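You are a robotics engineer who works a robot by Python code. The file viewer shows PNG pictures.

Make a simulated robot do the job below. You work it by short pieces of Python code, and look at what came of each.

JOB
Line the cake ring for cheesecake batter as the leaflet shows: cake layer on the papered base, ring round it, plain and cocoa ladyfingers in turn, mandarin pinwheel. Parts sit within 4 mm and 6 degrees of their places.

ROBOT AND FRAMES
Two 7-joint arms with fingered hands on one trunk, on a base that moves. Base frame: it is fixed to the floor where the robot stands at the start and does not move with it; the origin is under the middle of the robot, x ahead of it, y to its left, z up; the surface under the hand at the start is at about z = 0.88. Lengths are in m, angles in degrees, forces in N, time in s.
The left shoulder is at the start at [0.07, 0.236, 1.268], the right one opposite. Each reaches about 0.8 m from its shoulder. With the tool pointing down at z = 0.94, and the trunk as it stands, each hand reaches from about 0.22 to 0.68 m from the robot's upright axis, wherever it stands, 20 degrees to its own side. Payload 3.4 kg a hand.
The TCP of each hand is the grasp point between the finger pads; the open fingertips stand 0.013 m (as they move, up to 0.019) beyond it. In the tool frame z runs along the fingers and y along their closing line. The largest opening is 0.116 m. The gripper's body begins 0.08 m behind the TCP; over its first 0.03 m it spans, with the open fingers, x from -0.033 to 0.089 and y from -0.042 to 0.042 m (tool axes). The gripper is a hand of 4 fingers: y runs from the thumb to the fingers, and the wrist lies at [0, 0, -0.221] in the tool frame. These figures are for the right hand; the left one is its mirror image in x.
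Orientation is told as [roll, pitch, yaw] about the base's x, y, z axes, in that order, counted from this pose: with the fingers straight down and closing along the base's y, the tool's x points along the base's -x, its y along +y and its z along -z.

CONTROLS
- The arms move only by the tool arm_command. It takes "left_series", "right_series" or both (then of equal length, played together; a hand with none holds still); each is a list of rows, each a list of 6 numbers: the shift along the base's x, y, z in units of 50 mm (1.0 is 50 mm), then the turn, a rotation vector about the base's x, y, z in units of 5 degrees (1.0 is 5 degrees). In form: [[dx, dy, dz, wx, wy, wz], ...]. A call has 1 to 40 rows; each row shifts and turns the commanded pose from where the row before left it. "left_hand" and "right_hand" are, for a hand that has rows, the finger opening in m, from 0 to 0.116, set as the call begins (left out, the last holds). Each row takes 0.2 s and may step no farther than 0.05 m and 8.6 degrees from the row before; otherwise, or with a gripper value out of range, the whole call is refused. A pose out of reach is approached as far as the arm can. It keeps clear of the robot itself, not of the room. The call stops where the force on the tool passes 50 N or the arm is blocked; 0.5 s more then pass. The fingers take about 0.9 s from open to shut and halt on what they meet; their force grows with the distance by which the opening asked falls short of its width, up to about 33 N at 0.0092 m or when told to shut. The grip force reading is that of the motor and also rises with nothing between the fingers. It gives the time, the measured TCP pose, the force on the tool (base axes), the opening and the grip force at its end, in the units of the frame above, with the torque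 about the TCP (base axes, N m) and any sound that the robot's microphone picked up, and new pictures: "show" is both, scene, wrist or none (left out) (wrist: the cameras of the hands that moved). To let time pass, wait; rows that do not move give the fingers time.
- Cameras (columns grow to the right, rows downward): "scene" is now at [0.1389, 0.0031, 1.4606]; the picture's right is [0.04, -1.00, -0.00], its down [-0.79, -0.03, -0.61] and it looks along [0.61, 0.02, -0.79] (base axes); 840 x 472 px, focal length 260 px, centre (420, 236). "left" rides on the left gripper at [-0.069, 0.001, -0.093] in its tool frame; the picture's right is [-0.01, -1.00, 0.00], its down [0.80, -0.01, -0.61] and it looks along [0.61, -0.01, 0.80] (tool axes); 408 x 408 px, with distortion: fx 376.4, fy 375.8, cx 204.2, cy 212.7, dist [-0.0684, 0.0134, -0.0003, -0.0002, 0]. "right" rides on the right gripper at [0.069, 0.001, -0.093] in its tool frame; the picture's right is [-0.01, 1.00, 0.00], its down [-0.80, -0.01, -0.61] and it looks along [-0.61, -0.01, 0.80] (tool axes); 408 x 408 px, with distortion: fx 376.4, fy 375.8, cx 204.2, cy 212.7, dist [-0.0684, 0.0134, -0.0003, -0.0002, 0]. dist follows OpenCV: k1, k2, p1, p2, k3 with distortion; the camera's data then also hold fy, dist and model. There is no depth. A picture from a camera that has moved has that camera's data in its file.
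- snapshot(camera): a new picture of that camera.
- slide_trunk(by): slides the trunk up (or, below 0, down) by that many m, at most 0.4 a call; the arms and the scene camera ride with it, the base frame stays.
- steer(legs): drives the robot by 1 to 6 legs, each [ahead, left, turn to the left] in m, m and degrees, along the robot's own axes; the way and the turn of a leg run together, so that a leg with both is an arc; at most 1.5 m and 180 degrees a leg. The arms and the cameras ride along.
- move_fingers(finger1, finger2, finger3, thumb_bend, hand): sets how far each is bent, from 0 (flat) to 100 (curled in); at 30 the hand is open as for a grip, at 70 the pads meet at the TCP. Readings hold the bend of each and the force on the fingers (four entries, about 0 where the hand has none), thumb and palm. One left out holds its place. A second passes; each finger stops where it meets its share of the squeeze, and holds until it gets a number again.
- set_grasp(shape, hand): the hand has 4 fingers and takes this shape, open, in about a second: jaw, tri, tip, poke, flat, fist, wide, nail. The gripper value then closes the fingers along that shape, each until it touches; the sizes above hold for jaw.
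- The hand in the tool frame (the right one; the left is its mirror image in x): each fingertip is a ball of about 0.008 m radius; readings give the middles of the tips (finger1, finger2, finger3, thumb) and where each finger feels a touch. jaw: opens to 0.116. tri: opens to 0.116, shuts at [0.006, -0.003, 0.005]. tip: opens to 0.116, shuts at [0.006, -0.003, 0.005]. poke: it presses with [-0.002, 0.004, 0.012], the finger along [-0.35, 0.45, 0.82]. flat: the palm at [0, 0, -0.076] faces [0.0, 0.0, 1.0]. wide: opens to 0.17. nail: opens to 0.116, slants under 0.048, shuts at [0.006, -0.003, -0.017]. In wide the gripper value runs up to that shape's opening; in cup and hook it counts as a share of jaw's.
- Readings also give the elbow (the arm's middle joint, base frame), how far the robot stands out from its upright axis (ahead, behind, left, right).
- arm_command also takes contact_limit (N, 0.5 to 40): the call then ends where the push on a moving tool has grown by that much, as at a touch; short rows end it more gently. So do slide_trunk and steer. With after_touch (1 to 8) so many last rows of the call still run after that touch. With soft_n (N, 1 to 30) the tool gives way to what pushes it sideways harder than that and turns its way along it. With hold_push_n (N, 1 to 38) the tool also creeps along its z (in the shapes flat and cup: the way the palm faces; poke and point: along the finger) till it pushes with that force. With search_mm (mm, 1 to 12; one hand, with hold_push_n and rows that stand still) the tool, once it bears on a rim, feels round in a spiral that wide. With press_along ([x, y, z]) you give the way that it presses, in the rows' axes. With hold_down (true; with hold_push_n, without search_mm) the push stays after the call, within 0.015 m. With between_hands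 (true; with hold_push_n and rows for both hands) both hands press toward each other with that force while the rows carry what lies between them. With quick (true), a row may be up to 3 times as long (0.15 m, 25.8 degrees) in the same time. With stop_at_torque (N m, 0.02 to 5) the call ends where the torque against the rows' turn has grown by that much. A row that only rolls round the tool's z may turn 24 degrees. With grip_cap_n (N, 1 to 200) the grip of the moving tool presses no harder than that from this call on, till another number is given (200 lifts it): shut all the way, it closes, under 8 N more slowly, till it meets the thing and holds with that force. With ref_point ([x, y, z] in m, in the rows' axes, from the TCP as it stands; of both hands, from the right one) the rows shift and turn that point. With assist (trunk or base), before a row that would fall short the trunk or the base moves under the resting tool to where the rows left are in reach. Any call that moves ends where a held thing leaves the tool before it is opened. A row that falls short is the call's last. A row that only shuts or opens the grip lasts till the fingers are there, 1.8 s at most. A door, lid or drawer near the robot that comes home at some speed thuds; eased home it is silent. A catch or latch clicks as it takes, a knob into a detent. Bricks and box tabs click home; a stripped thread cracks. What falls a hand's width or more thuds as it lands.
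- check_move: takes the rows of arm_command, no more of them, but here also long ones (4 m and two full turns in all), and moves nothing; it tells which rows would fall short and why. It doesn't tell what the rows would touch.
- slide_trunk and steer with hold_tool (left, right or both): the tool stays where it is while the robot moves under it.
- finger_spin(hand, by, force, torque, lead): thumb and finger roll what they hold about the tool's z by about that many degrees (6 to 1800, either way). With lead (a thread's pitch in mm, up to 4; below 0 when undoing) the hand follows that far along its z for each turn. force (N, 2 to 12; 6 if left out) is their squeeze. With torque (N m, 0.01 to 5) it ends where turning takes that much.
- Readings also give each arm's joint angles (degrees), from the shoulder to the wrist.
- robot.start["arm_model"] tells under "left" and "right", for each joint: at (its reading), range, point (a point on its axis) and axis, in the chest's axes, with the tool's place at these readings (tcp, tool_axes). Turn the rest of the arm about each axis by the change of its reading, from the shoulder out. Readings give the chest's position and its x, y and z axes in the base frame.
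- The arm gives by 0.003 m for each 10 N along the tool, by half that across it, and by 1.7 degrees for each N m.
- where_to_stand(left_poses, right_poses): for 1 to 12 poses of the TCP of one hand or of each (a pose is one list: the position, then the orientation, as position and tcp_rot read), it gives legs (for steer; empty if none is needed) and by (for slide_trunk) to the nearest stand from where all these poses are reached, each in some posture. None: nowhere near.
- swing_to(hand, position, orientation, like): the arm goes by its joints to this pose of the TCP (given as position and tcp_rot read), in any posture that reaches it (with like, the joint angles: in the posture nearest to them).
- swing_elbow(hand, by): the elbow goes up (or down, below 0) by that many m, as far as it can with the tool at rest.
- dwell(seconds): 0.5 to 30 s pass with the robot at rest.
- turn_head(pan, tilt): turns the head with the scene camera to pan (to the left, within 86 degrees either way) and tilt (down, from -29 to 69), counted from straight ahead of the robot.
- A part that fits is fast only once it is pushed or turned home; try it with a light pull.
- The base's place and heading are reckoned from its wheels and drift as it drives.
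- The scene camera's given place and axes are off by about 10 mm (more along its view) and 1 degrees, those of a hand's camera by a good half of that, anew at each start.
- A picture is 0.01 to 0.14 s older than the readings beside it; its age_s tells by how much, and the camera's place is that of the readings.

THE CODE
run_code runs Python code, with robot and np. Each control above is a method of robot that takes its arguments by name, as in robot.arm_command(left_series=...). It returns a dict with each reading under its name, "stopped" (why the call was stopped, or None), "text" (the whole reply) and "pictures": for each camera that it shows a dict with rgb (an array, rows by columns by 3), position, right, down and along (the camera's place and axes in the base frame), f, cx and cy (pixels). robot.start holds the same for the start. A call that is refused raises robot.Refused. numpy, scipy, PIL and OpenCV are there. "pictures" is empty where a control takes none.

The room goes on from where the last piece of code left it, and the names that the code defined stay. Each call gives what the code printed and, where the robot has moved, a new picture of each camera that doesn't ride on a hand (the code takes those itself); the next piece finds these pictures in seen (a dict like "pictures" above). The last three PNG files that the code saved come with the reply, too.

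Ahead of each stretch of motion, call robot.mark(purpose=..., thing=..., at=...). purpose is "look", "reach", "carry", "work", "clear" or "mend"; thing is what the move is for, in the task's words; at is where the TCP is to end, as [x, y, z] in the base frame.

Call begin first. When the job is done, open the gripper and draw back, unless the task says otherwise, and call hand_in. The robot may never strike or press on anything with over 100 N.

Request:
begin()

```text
The code runs in /workdir/runs/start0.
time_s: 0.0
left_position: [0.5249, 0.1888, 1.1642]
left_tcp_rot: [0.0, 0.1, 0.0]
left_force: [-0.2, 0.1, -0.1]
left_ft_torque: [-0.01, 0.0, -0.01]
left_finger_gap: 0.1159
left_grasp_force: 0.0
left_shape: jaw
left_bend: [30.0, 30.0, 30.0, 30.0]
left_finger forces: [0.0, 0.0, 0.0, 0.0, 0.0, 0.0]
left_fingertips: [[-0.0189, 0.0663, 0.0048], [0.0194, 0.0673, 0.0054], [0.0193, -0.0664, 0.0049], [-0.0196, -0.0661, 0.0051]]
left_joint angles: [96.5, 38.1, -78.1, 83.9, -86.6, 106.2, -43.2]
left_elbow: [0.3015, 0.3842, 1.3001]
right_position: [0.521, -0.2302, 1.2191]
right_tcp_rot: [0.0, 0.0, 0.0]
right_force: [-0.2, -0.8, 0.2]
right_ft_torque: [-0.03, -0.02, -0.03]
right_finger_gap: 0.116
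right_grasp_force: 0.1
right_shape: jaw
right_bend: [30.0, 30.0, 30.0, 30.0]
right_finger forces: [0.0, 0.1, 0.0, 0.0, 0.0, 0.0]
right_fingertips: [[0.0186, 0.0663, 0.0052], [-0.0192, 0.0659, 0.0051], [-0.0191, -0.0658, 0.005], [0.019, -0.0657, 0.005]]
right_joint angles: [104.4, 41.2, -79.8, 80.2, -82.2, 111.0, 131.4]
right_elbow: [0.283, -0.3942, 1.3297]
trunk travel left (down, up): [-0.775, 0.165]
robot x, y, heading: [0.002, -0.004, -0.0]
stands out: [0.62, 0.263, 0.454, 0.465]
chest position: [0.0042, -0.0005, 1.2686]
chest axes: [[1.0, 0.0, -0.0033], [0.0, 1.0, 0.0001], [0.0033, -0.0001, 1.0]]
head pan, tilt: [2.2, 52.2]
at 0 s; pictures: scene
```

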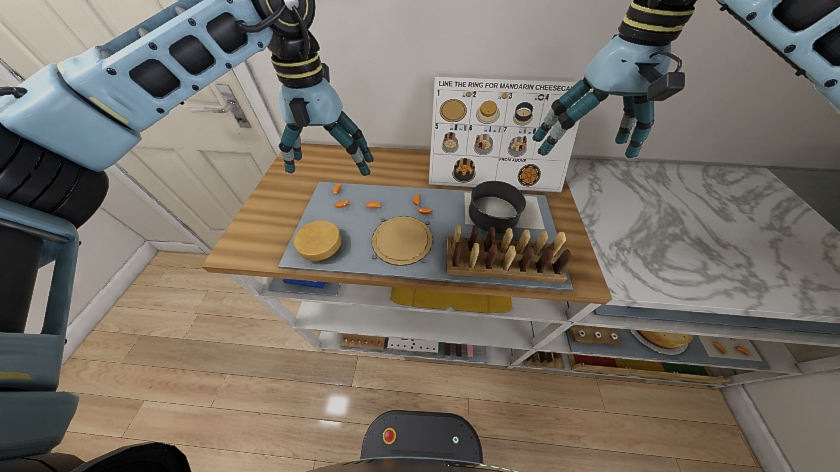

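```python
import numpy as np, cv2
from PIL import Image
print(robot.start.keys())
P={}
for c in ['scene','left','right']:
    r=robot.snapshot(camera=c)
    P[c]=r['pictures'][c]
    print(c,{k:v for k,v in P[c].items() if k!='rgb'})
im=P['scene']['rgb']
Image.fromarray(im[60:310,260:620]).resize((1440,1000),Image.LANCZOS).save('s.png')
Image.fromarray(P['left']['rgb']).resize((816,816),Image.LANCZOS).save('l.png')
Image.fromarray(P['right']['rgb']).resize((816,816),Image.LANCZOS).save('r.png')
print(robot.start['arm_model'])
```

```text
dict_keys(['stopped', 'text', 'time_s', 'left_position', 'left_tcp_rot', 'left_force', 'left_ft_torque', 'left_finger_gap', 'left_grasp_force', 'left_shape', 'left_bend', 'left_finger forces', 'left_fingertips', 'left_joint angles', 'left_elbow', 'right_position', 'right_tcp_rot', 'right_force', 'right_ft_torque', 'right_finger_gap', 'right_grasp_force', 'right_shape', 'right_bend', 'right_finger forces', 'right_fingertips', 'right_joint angles', 'right_elbow', 'trunk travel left (down, up)', 'robot x, y, heading', 'stands out', 'chest position', 'chest axes', 'head pan, tilt', 'pictures', 'arm_model'])
scene {'position': array([0.1389, 0.0031, 1.4606]), 'right': array([ 3.890e-02, -9.992e-01, -3.000e-04]), 'down': array([-0.7918, -0.0307, -0.6101]), 'along': array([ 0.6096,  0.0239, -0.7924]), 'f': 259.6, 'cx': 420.0, 'cy': 236.0, 'age_s': 0.034}
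left {'position': array([0.5935, 0.1891, 1.2564]), 'right': array([ 1.02e-02, -1.00e+00, -5.00e-04]), 'down': array([-0.7941, -0.0084,  0.6077]), 'along': array([-0.6077, -0.0058, -0.7941]), 'f': 376.4, 'cx': 204.2, 'cy': 212.7, 'fy': 375.8, 'dist': array([-0.0684,  0.0134, -0.0003, -0.0002,  0.    ]), 'model': 'radial', 'age_s': 0.031}
right {'position': array([ 0.4508, -0.2294,  1.3115]), 'right': array([7.8e-03, 1.0e+00, 2.0e-04]), 'down': array([ 0.7949, -0.0063,  0.6068]), 'along': array([ 0.6068, -0.0045, -0.7949]), 'f': 376.4, 'cx': 204.2, 'cy': 212.7, 'fy': 375.8, 'dist': array([-0.0684,  0.0134, -0.0003, -0.0002,  0.    ]), 'model': 'radial', 'age_s': 0.027}
{'left': {'at': [96.48, 38.08, -78.1, 83.9, -86.56, 106.22, -43.15], 'range': [[-66.0, 170.0], [-23.0, 147.0], [-147.0, 147.0], [2.0, 144.0], [-164.0, 164.0], [-115.0, 115.0], [-172.0, 172.0]], 'point': [[0.0658, 0.1693, 0.0003], [0.0658, 0.2362, 0.0003], [0.13, 0.2869, 0.0078], [0.2961, 0.3829, 0.0331], [0.3803, 0.3348, 0.0624], [0.5156, 0.1903, 0.1208], [0.5159, 0.1903, 0.0658]], 'axis': [[0.0, -1.0, 0.0001], [-0.1161, 0.0001, 0.9932], [-0.7818, -0.6168, -0.0913], [0.2399, -0.1624, -0.9571], [-0.6554, 0.7002, -0.2831], [0.7293, 0.6842, 0.0039], [-0.0055, 0.0002, 1.0]], 'slides': [False, False, False, False, False, False, False], 'tcp': [0.5168, 0.1902, -0.1006], 'tool_axes': [[-1.0, -0.0003, -0.0055], [-0.0003, 1.0, -0.0002], [0.0055, -0.0002, -1.0]]}, 'right': {'at': [104.42, 41.24, -79.83, 80.2, -82.22, 110.97, 131.36], 'range': [[-66.0, 170.0], [-23.0, 147.0], [-147.0, 147.0], [2.0, 144.0], [-164.0, 164.0], [-115.0, 115.0], [-172.0, 172.0]], 'point': [[0.0658, -0.169, 0.0003], [0.0658, -0.2359, 0.0003], [0.1255, -0.29, 0.0159], [0.2816, -0.395, 0.0618], [0.3671, -0.3573, 0.1007], [0.5113, -0.2299, 0.1754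], [0.5116, -0.2299, 0.1204]], 'axis': [[0.0, -1.0, 0.0001], [0.2521, -0.0001, -0.9677], [0.7276, -0.6592, 0.1897], [-0.3608, -0.1327, 0.9231], [0.6987, 0.6171, 0.3618], [-0.6609, 0.7505, -0.0038], [0.0057, 0.0, -1.0]], 'slides': [False, False, False, False, False, False, False], 'tcp': [0.5126, -0.2299, -0.0461], 'tool_axes': [[-1.0, -0.0002, -0.0057], [-0.0002, 1.0, 0.0], [0.0057, 0.0, -1.0]]}}
at 0 s; pictures: s.png, l.png, r.png
```

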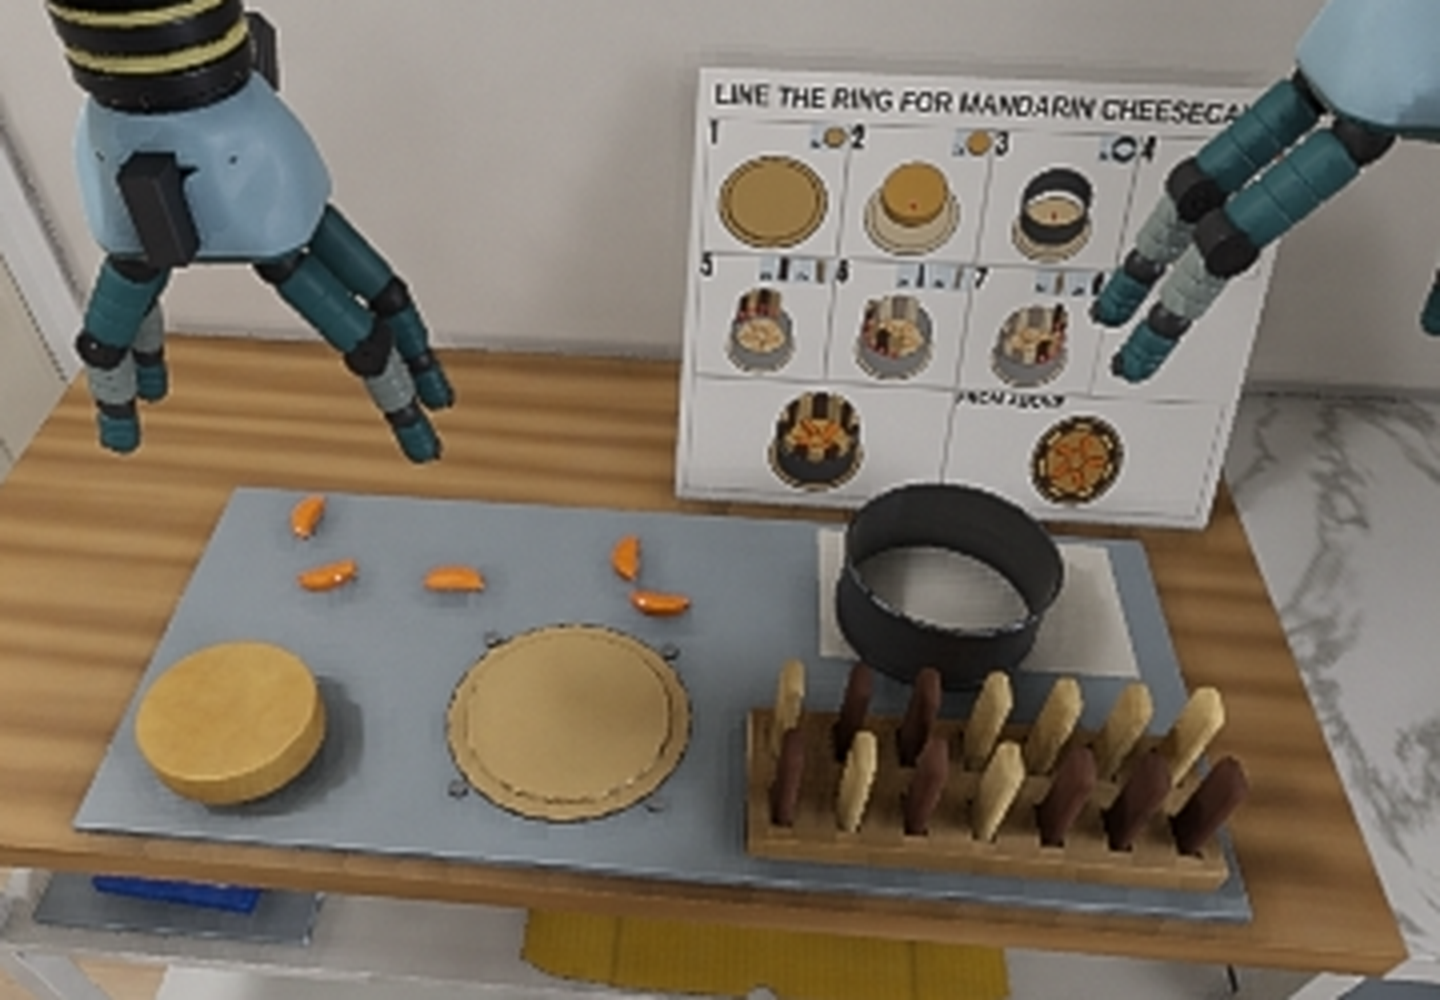

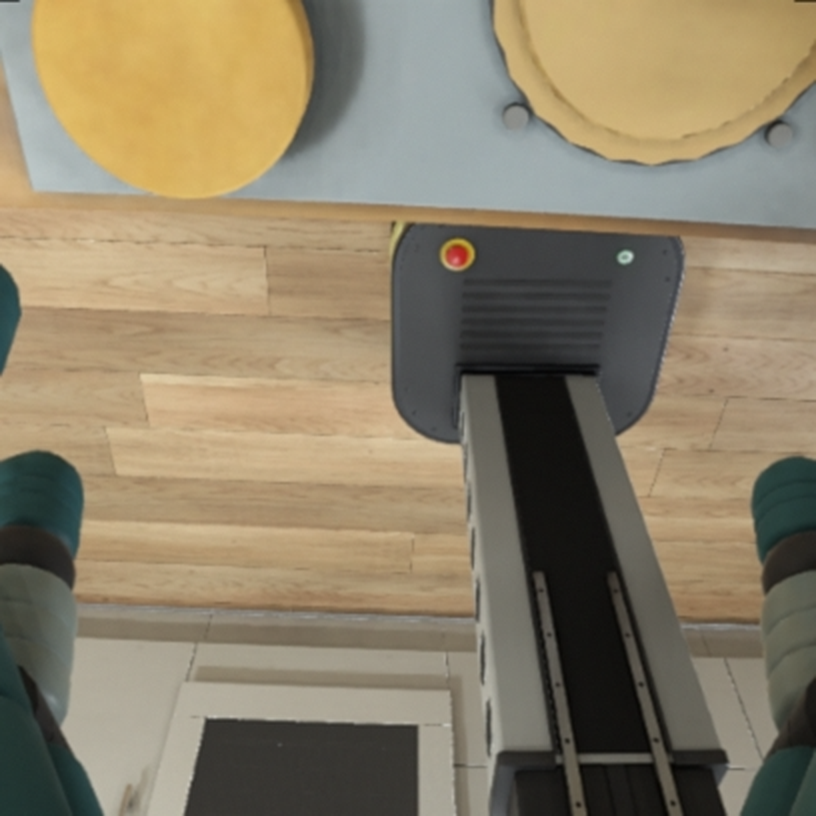

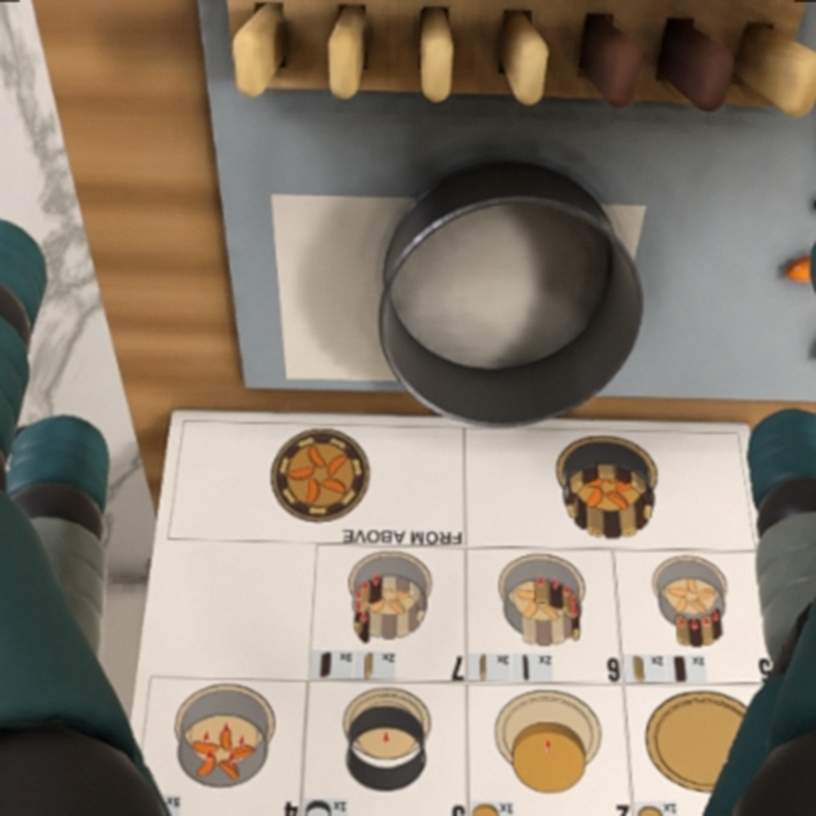

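```python
im=P['right']['rgb']
Image.fromarray(im[200:408,60:390][::-1,::-1]).resize((1650,1040),Image.BICUBIC).save('a.png')
Image.fromarray(im[205:270,125:195][::-1,::-1]).resize((1120,1040),Image.BICUBIC).save('b.png')
Image.fromarray(im[205:280,265:345][::-1,::-1]).resize((1120,1050),Image.BICUBIC).save('c.png')
```

```text
at 0 s; pictures: a.png, b.png, c.png
```

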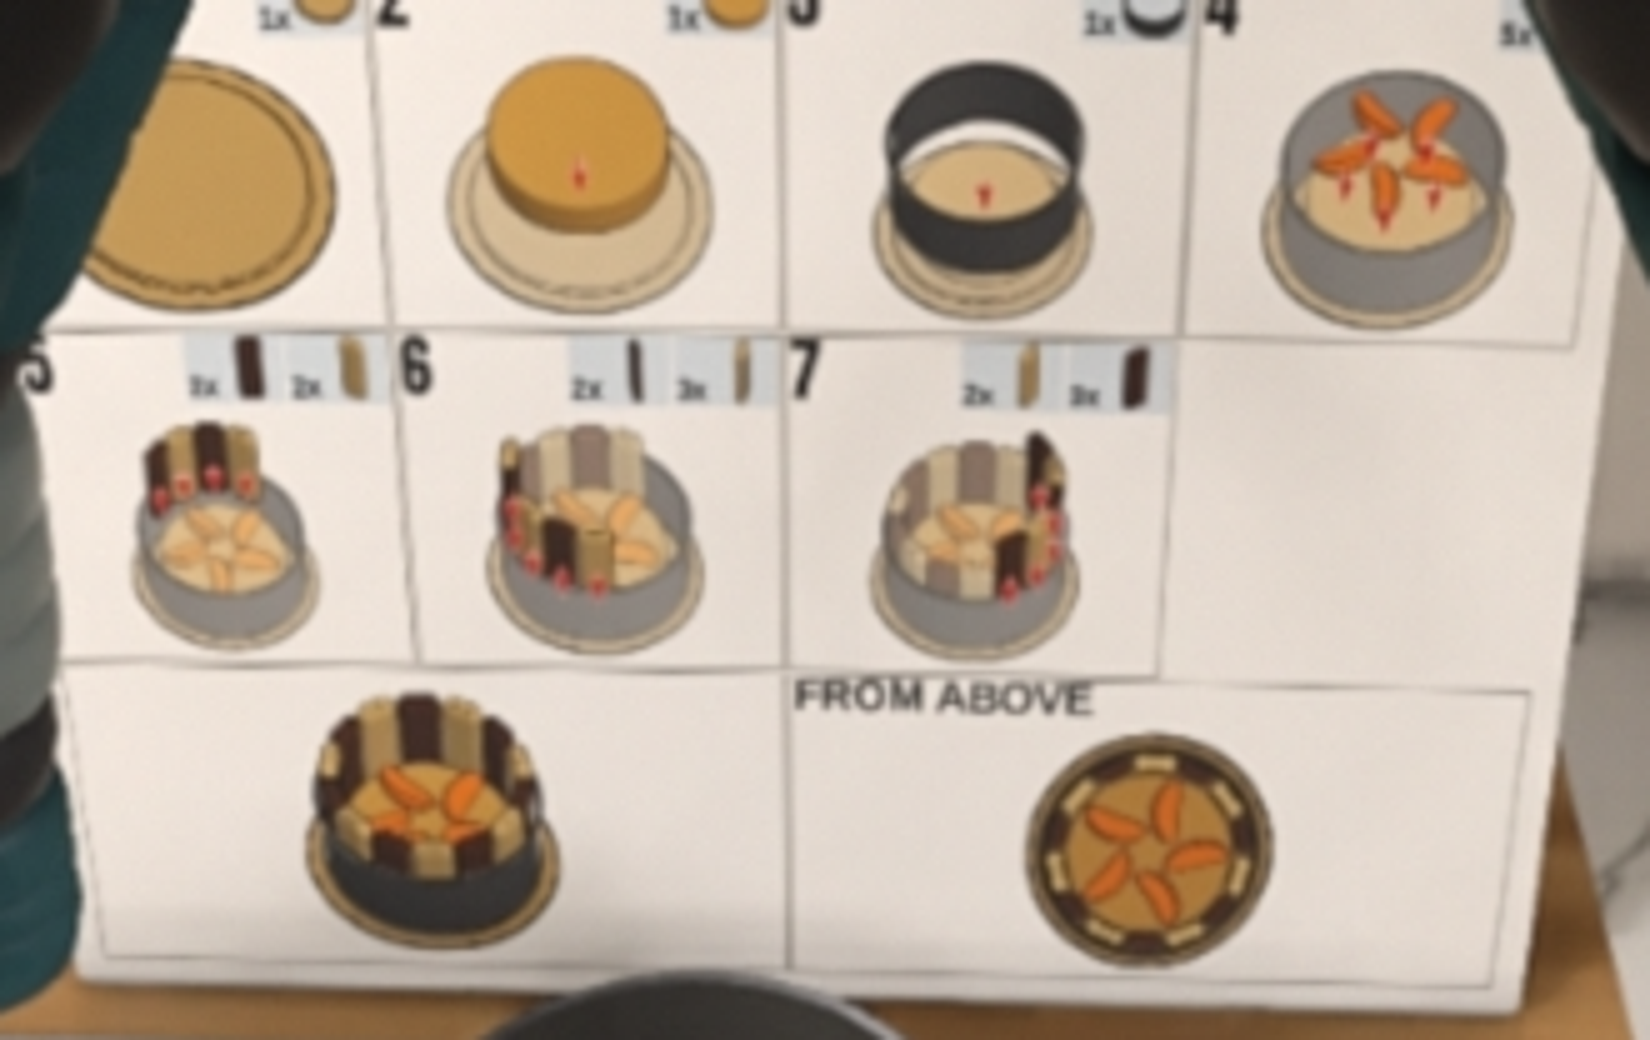

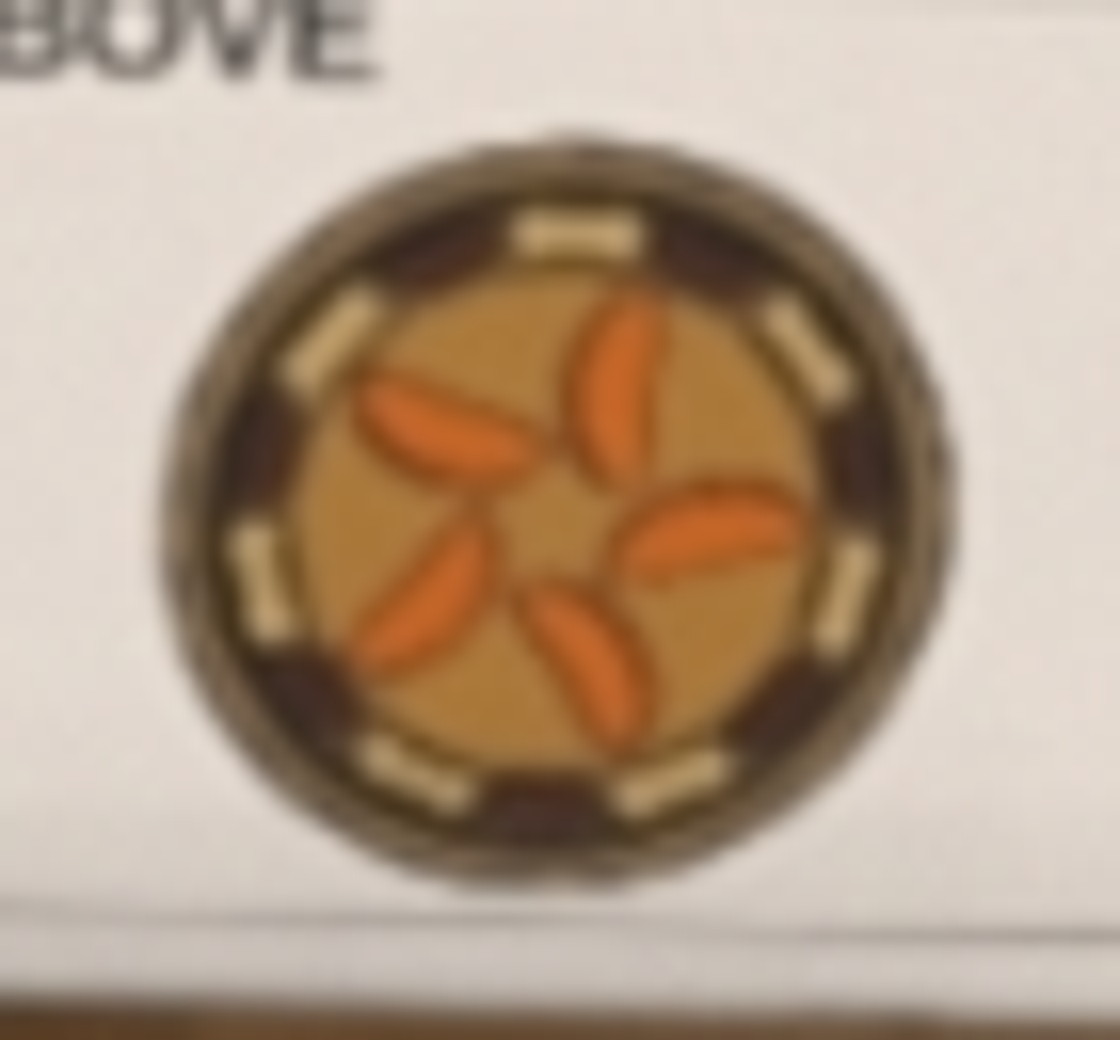

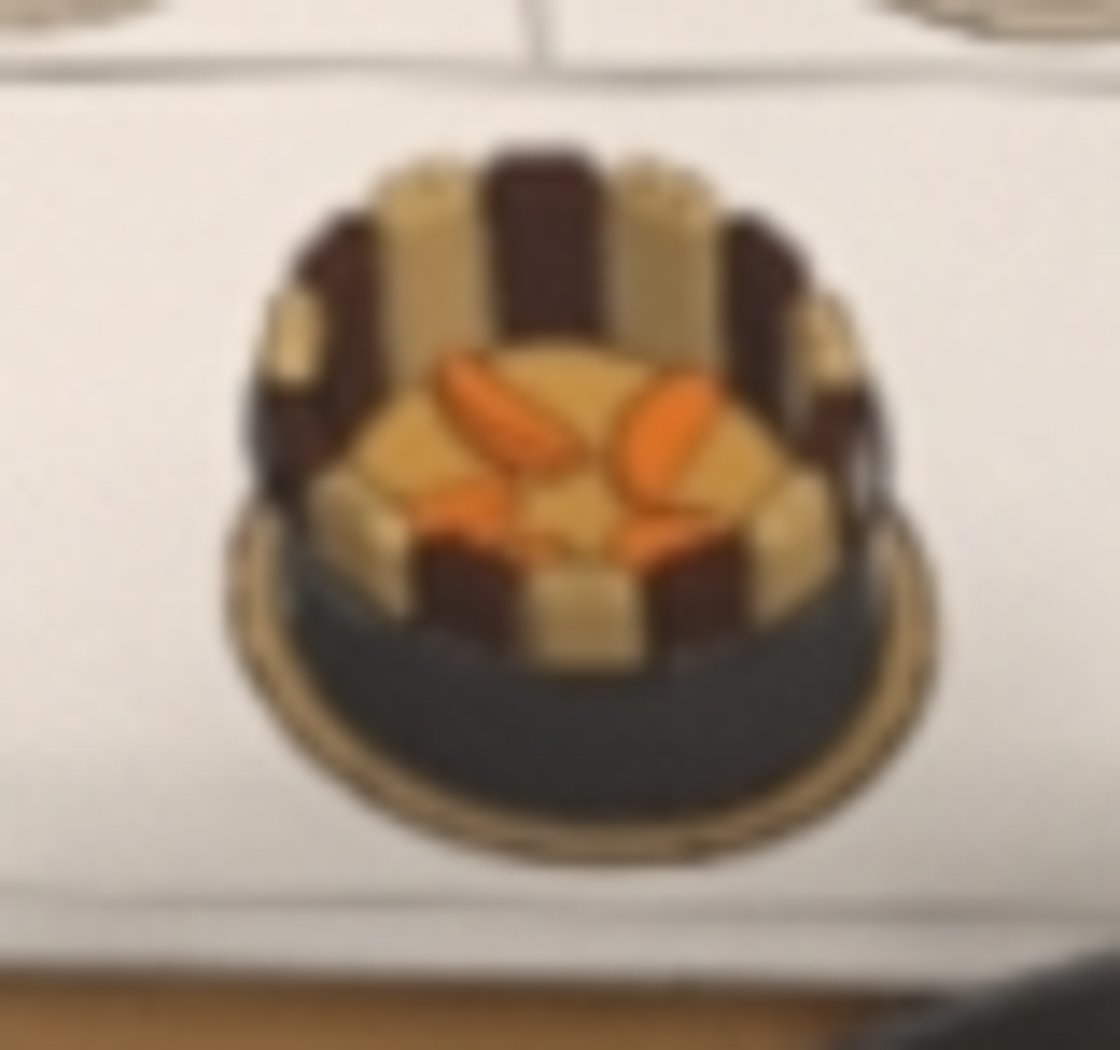

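```python
from scipy.spatial.transform import Rotation as Rot
import pickle, os
def Rc(p):
    M=np.array([p['right'],p['down'],p['along']]).T
    u,s,vt=np.linalg.svd(M); return u@vt
def Kd(p):
    K=np.array([[p['f'],0,p['cx']],[0,p.get('fy',p['f']),p['cy']],[0,0,1.]])
    return K,np.array(p.get('dist',np.zeros(5)),float)
def proj(p,X):
    X=np.asarray(X,float); sh=X.shape[:-1]
    Xc=(X.reshape(-1,3)-p['position'])@Rc(p)
    K,d=Kd(p)
    x=Xc[:,0]/Xc[:,2]; y=Xc[:,1]/Xc[:,2]; r2=x*x+y*y
    k=1+d[0]*r2+d[1]*r2*r2
    xd=x*k+2*d[2]*x*y+d[3]*(r2+2*x*x); yd=y*k+d[2]*(r2+2*y*y)+2*d[3]*x*y
    return np.stack([K[0,0]*xd+K[0,2],K[1,1]*yd+K[1,2]],-1).reshape(*sh,2)
def ray(p,uv):
    uv=np.asarray(uv,float).reshape(-1,1,2); K,d=Kd(p)
    n=cv2.undistortPoints(uv,K,d).reshape(-1,2)
    v=np.c_[n,np.ones(len(n))]@Rc(p).T
    return v/np.linalg.norm(v,axis=1,keepdims=True)
def onz(p,uv,z):
    v=ray(p,uv); t=(z-p['position'][2])/v[:,2]
    return p['position']+v*t[:,None]
def ortho(p,z,x0,x1,y0,y1,res=0.0005,grid=0.02):
    xs=np.arange(x1,x0,-res); ys=np.arange(y1,y0,-res)
    X=np.stack([*np.meshgrid(xs,ys,indexing='ij'),np.full((len(xs),len(ys)),z)],-1)
    uv=proj(p,X).astype(np.float32)
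    o=cv2.remap(p['rgb'],uv[...,0],uv[...,1],cv2.INTER_CUBIC)
    if grid:
        o2=o.copy()
        for x in np.arange(np.ceil(x0/grid)*grid,x1,grid):
            r=int(round((x1-x)/res)); cv2.line(o2,(0,r),(o.shape[1],r),(0,255,255),1); cv2.putText(o,'%.3f'%x,(0,r-2),0,0.4,(255,0,0),1);cv2.putText(o2,'%.3f'%x,(0,r-2),0,0.4,(255,0,0),1)
        for y in np.arange(np.ceil(y0/grid)*grid,y1,grid):
            c=int(round((y1-y)/res)); cv2.line(o2,(c,0),(c,o.shape[0]),(0,255,255),1); cv2.putText(o,'%.3f'%y,(c+1,12),0,0.4,(255,0,0),1);cv2.putText(o2,'%.3f'%y,(c+1,12),0,0.4,(255,0,0),1)
        o=cv2.addWeighted(o,0.7,o2,0.3,0)
    return o
def save(a,n): Image.fromarray(a).save(n)
# average several still pictures to cut the grain
def still(c,n=4):
    ps=[robot.snapshot(camera=c)['pictures'][c] for i in range(n)]
    p=dict(ps[-1]); p['rgb']=np.mean([q['rgb'].astype(float) for q in ps],0).round().astype(np.uint8); return p
P0={c:still(c,6) for c in ['scene','left','right']}
save(ortho(P0['scene'],0.883,0.33,0.72,-0.38,0.38,0.0005,0.05),'a.png')
save(ortho(P0['right'],0.883,0.33,0.72,-0.38,0.38,0.0005,0.05),'b.png')
save(ortho(P0['left'],0.883,0.33,0.72,-0.38,0.38,0.0005,0.05),'c.png')
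```

```text
at 0 s; pictures: a.png, b.png, c.png
```

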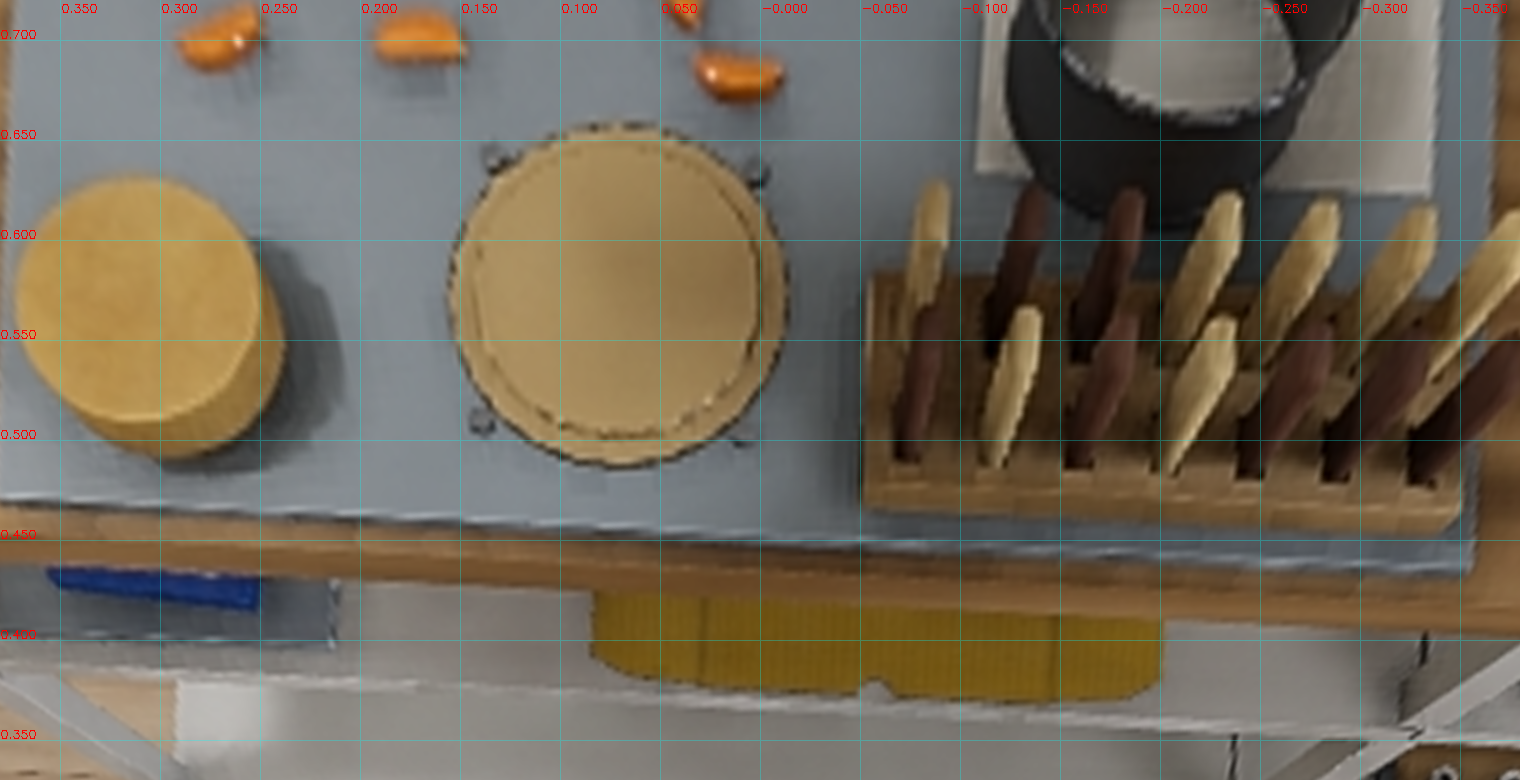

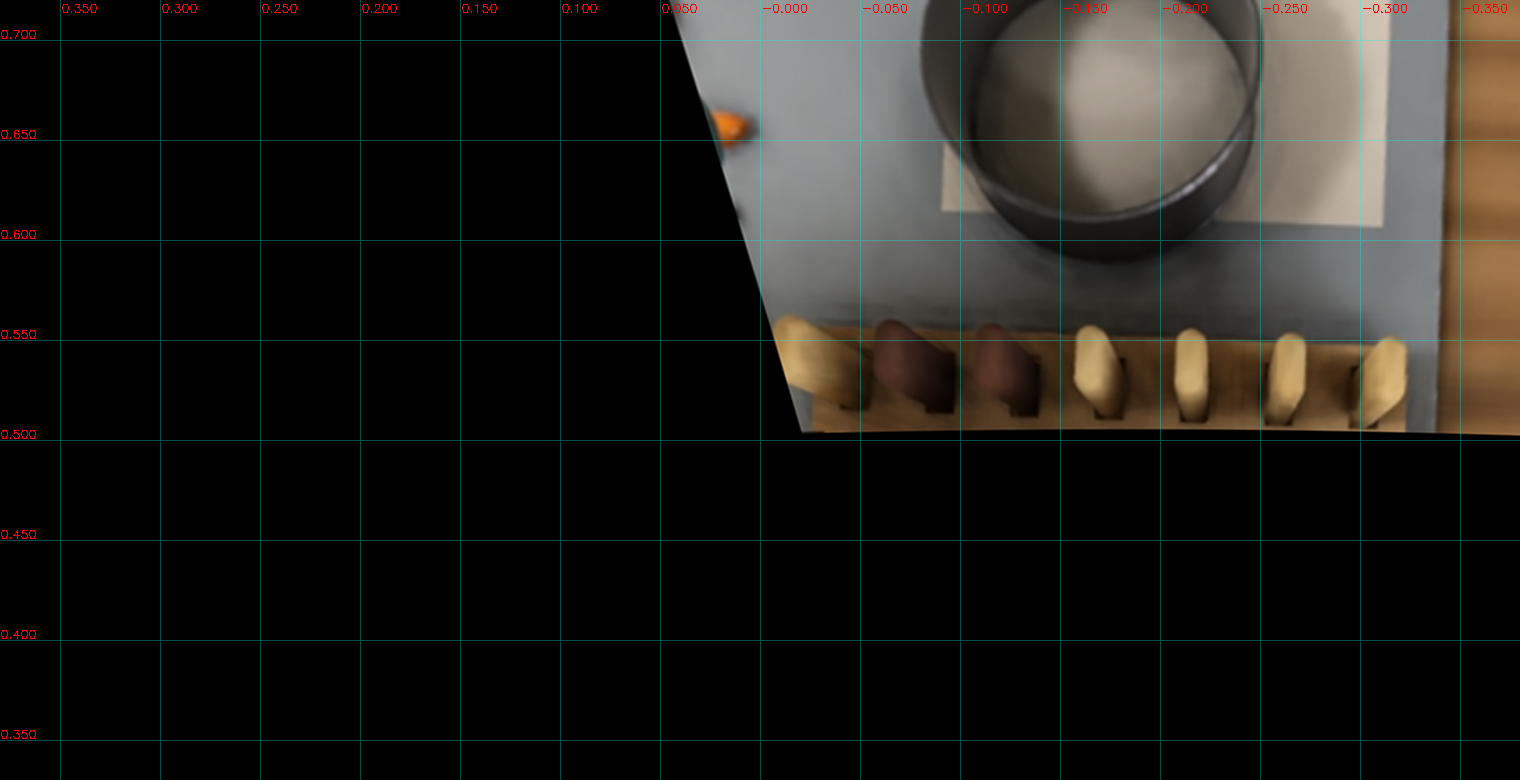

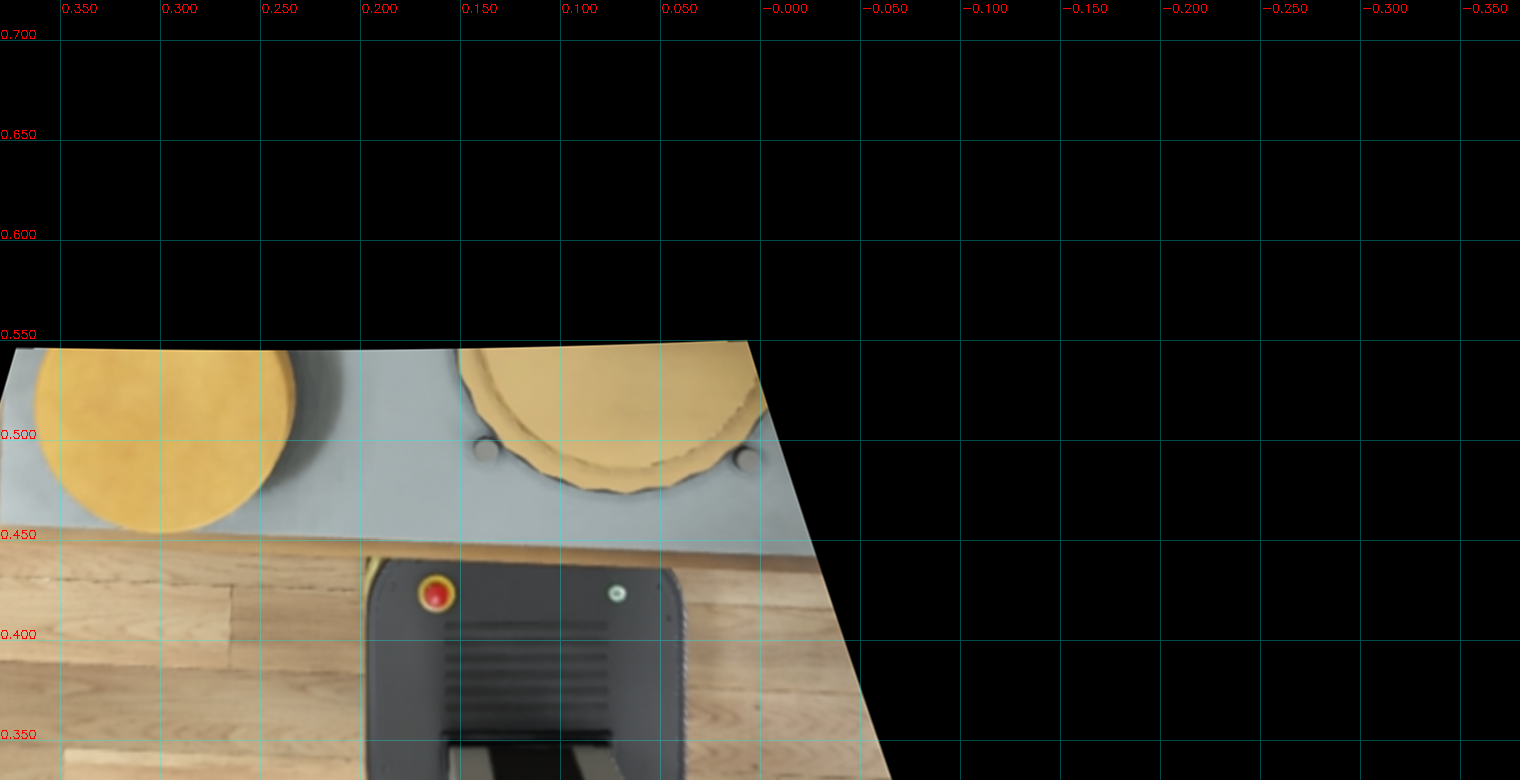

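```python
save(ortho(P0['scene'],0.886,0.40,0.88,-0.40,0.40,0.0005,0.05),'a.png')
p=P0['right']
K,d=Kd(p)
S=4
K2=K.copy(); K2[:2]*=S; K2[0,2]+=(S-1)/2; K2[1,2]+=(S-1)/2
mx,my=cv2.initUndistortRectifyMap(K,d,None,K2,(408*S,408*S),cv2.CV_32FC1)
und=cv2.remap(p['rgb'],mx,my,cv2.INTER_CUBIC)
save(und[780:,200:],'b.png')
for z in [0.0,0.2,0.3]: print(z,onz(P0['scene'],[[420,411],[362,440],[482,440]],z))
print(onz(P0['scene'],[[320,348],[512,367]],0.0))
```

```text
0.0 [[ 0.23093929  0.00705553  0.        ]
 [ 0.11444149  0.2593226   0.        ]
 [ 0.13509597 -0.27116362  0.        ]]
0.2 [[ 0.21833634  0.0065139   0.2       ]
 [ 0.1177906   0.22423803  0.2       ]
 [ 0.13561686 -0.2336087   0.2       ]]
0.3 [[ 0.21203487  0.00624309  0.3       ]
 [ 0.11946515  0.20669575  0.3       ]
 [ 0.1358773  -0.21483123  0.3       ]]
[[ 0.48902257  0.5505785   0.        ]
 [ 0.43602443 -0.45575677  0.        ]]
at 0 s; pictures: a.png, b.png
```

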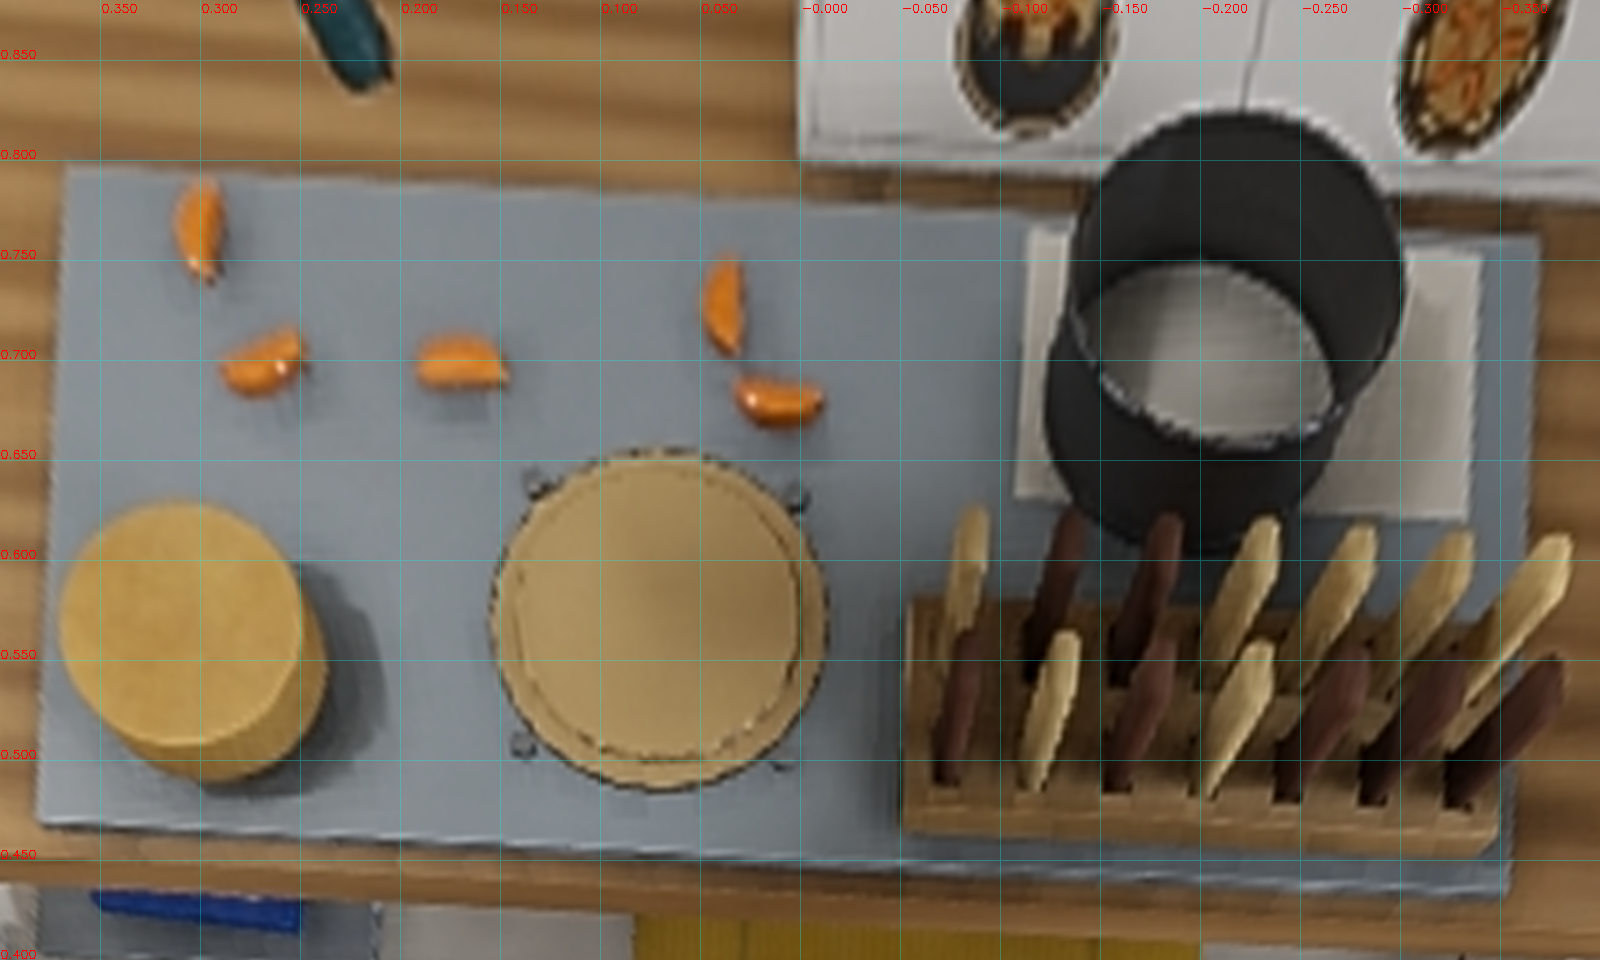

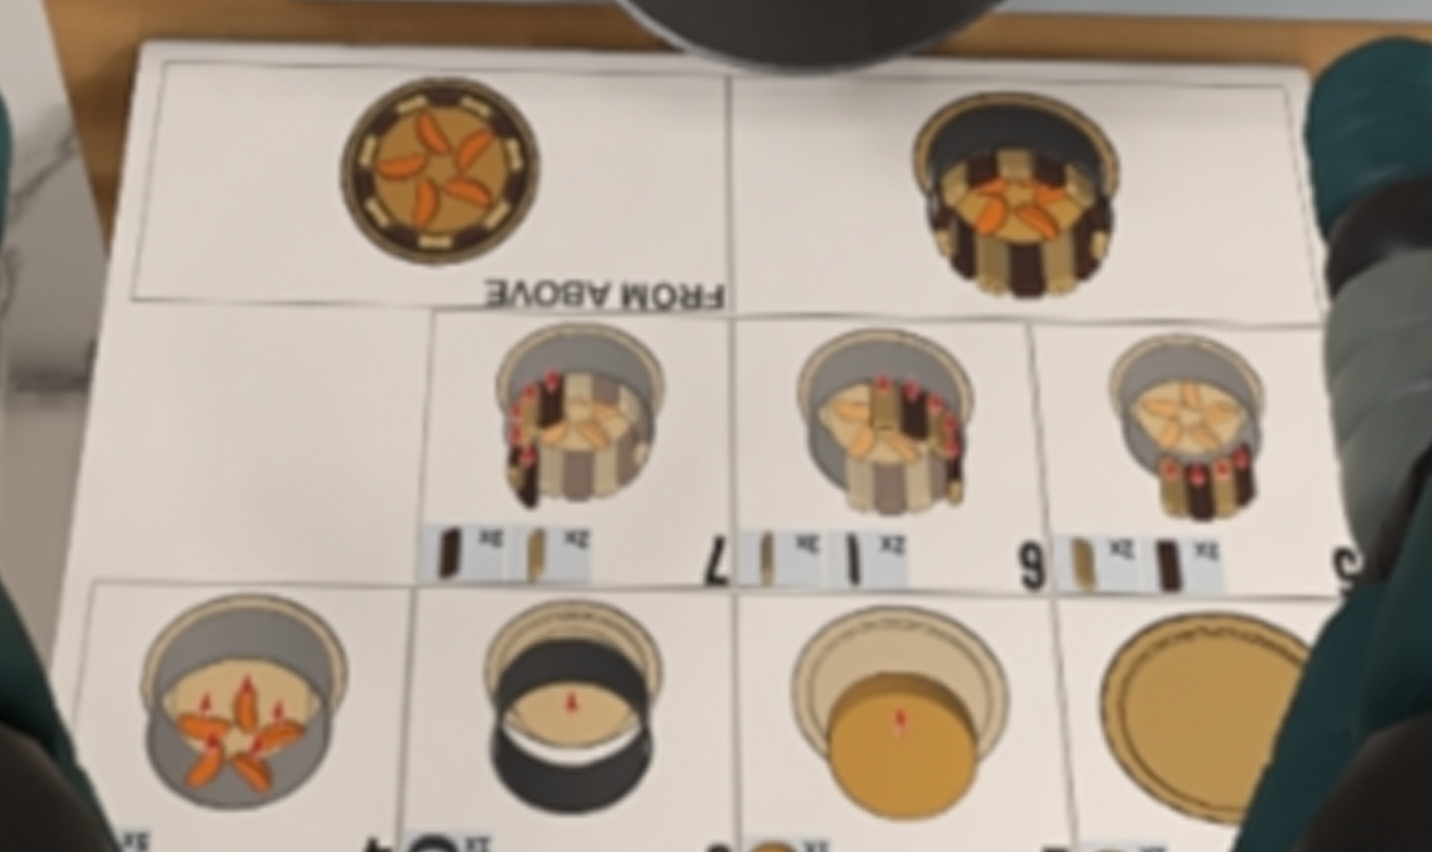

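```python
from scipy.optimize import least_squares
pts=np.array([[163,61],[729,75],[1284,86],[132,298],[731,317],[92,582],[736,593],[434,311],[415,588],[1026,322],[1050,596]],float)+[200,780]
n=(pts-[K2[0,2],K2[1,2]])/[K2[0,0],K2[1,1]]
v=np.c_[n,np.ones(len(n))]@Rc(p).T
def leaf(par):
    yaw,tilt,x0,y0,z0,W,h1,h2=par
    R=Rot.from_euler('z',yaw).as_matrix()
    ex=R@[0,-1,0]; ey=R@[np.sin(tilt),0,np.cos(tilt)]
    return np.array([x0,y0,z0]),ex,ey
def res(par):
    o,ex,ey=leaf(par); W,h1,h2=par[5:]
    uv=[(W,0),(0,0),(-W,0),(W,h1),(0,h1),(W,h2),(0,h2),(W/2,h1),(W/2,h2),(-W/2,h1),(-W/2,h2)]
    X=np.array([o+a*ex+b*ey for a,b in uv])
    Xc=(X-p['position'])@Rc(p)
    return np.r_[((Xc[:,:2]/Xc[:,2:]-n)*376).ravel(),(par[4]-0.892)*1000]
s=least_squares(res,[0,0.3,0.78,-0.2,0.89,0.19,0.09,0.18]); print(s.x,np.degrees(s.x[:2]),np.round(s.fun,1))
LP=s.x
def leafimg(p,LP,u0,u1,v0,v1,r):
    o,ex,ey=leaf(LP)
    us=np.arange(u0,u1,r); vs=np.arange(v1,v0,-r)
    X=o+us[None,:,None]*ex+vs[:,None,None]*ey
    uv=proj(p,X).astype(np.float32)
    return cv2.remap(p['rgb'],uv[...,0],uv[...,1],cv2.INTER_CUBIC)
save(leafimg(p,LP,-0.2,0.2,-0.01,0.27,0.00025),'a.png')
save(leafimg(p,LP,0.05,0.14,0.0,0.09,0.0001),'b.png')
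save(leafimg(p,LP,-0.14,-0.05,0.0,0.09,0.0001),'c.png')
```

```text
[-0.0384899   0.54447178  0.772134   -0.1932742   0.892       0.19680609
  0.08557578  0.17236484] [-2.2053087  31.19593502] [ 0.3 -0.1 -0.2 -0.2  0.   0.4 -0.2  1.1 -0.  -0.5  0.3 -0.2 -0.4 -0.1
 -0.4 -0.6  0.  -0.3  0.4 -0.1  0.2  0.6 -0. ]
at 0 s; pictures: a.png, b.png, c.png
```

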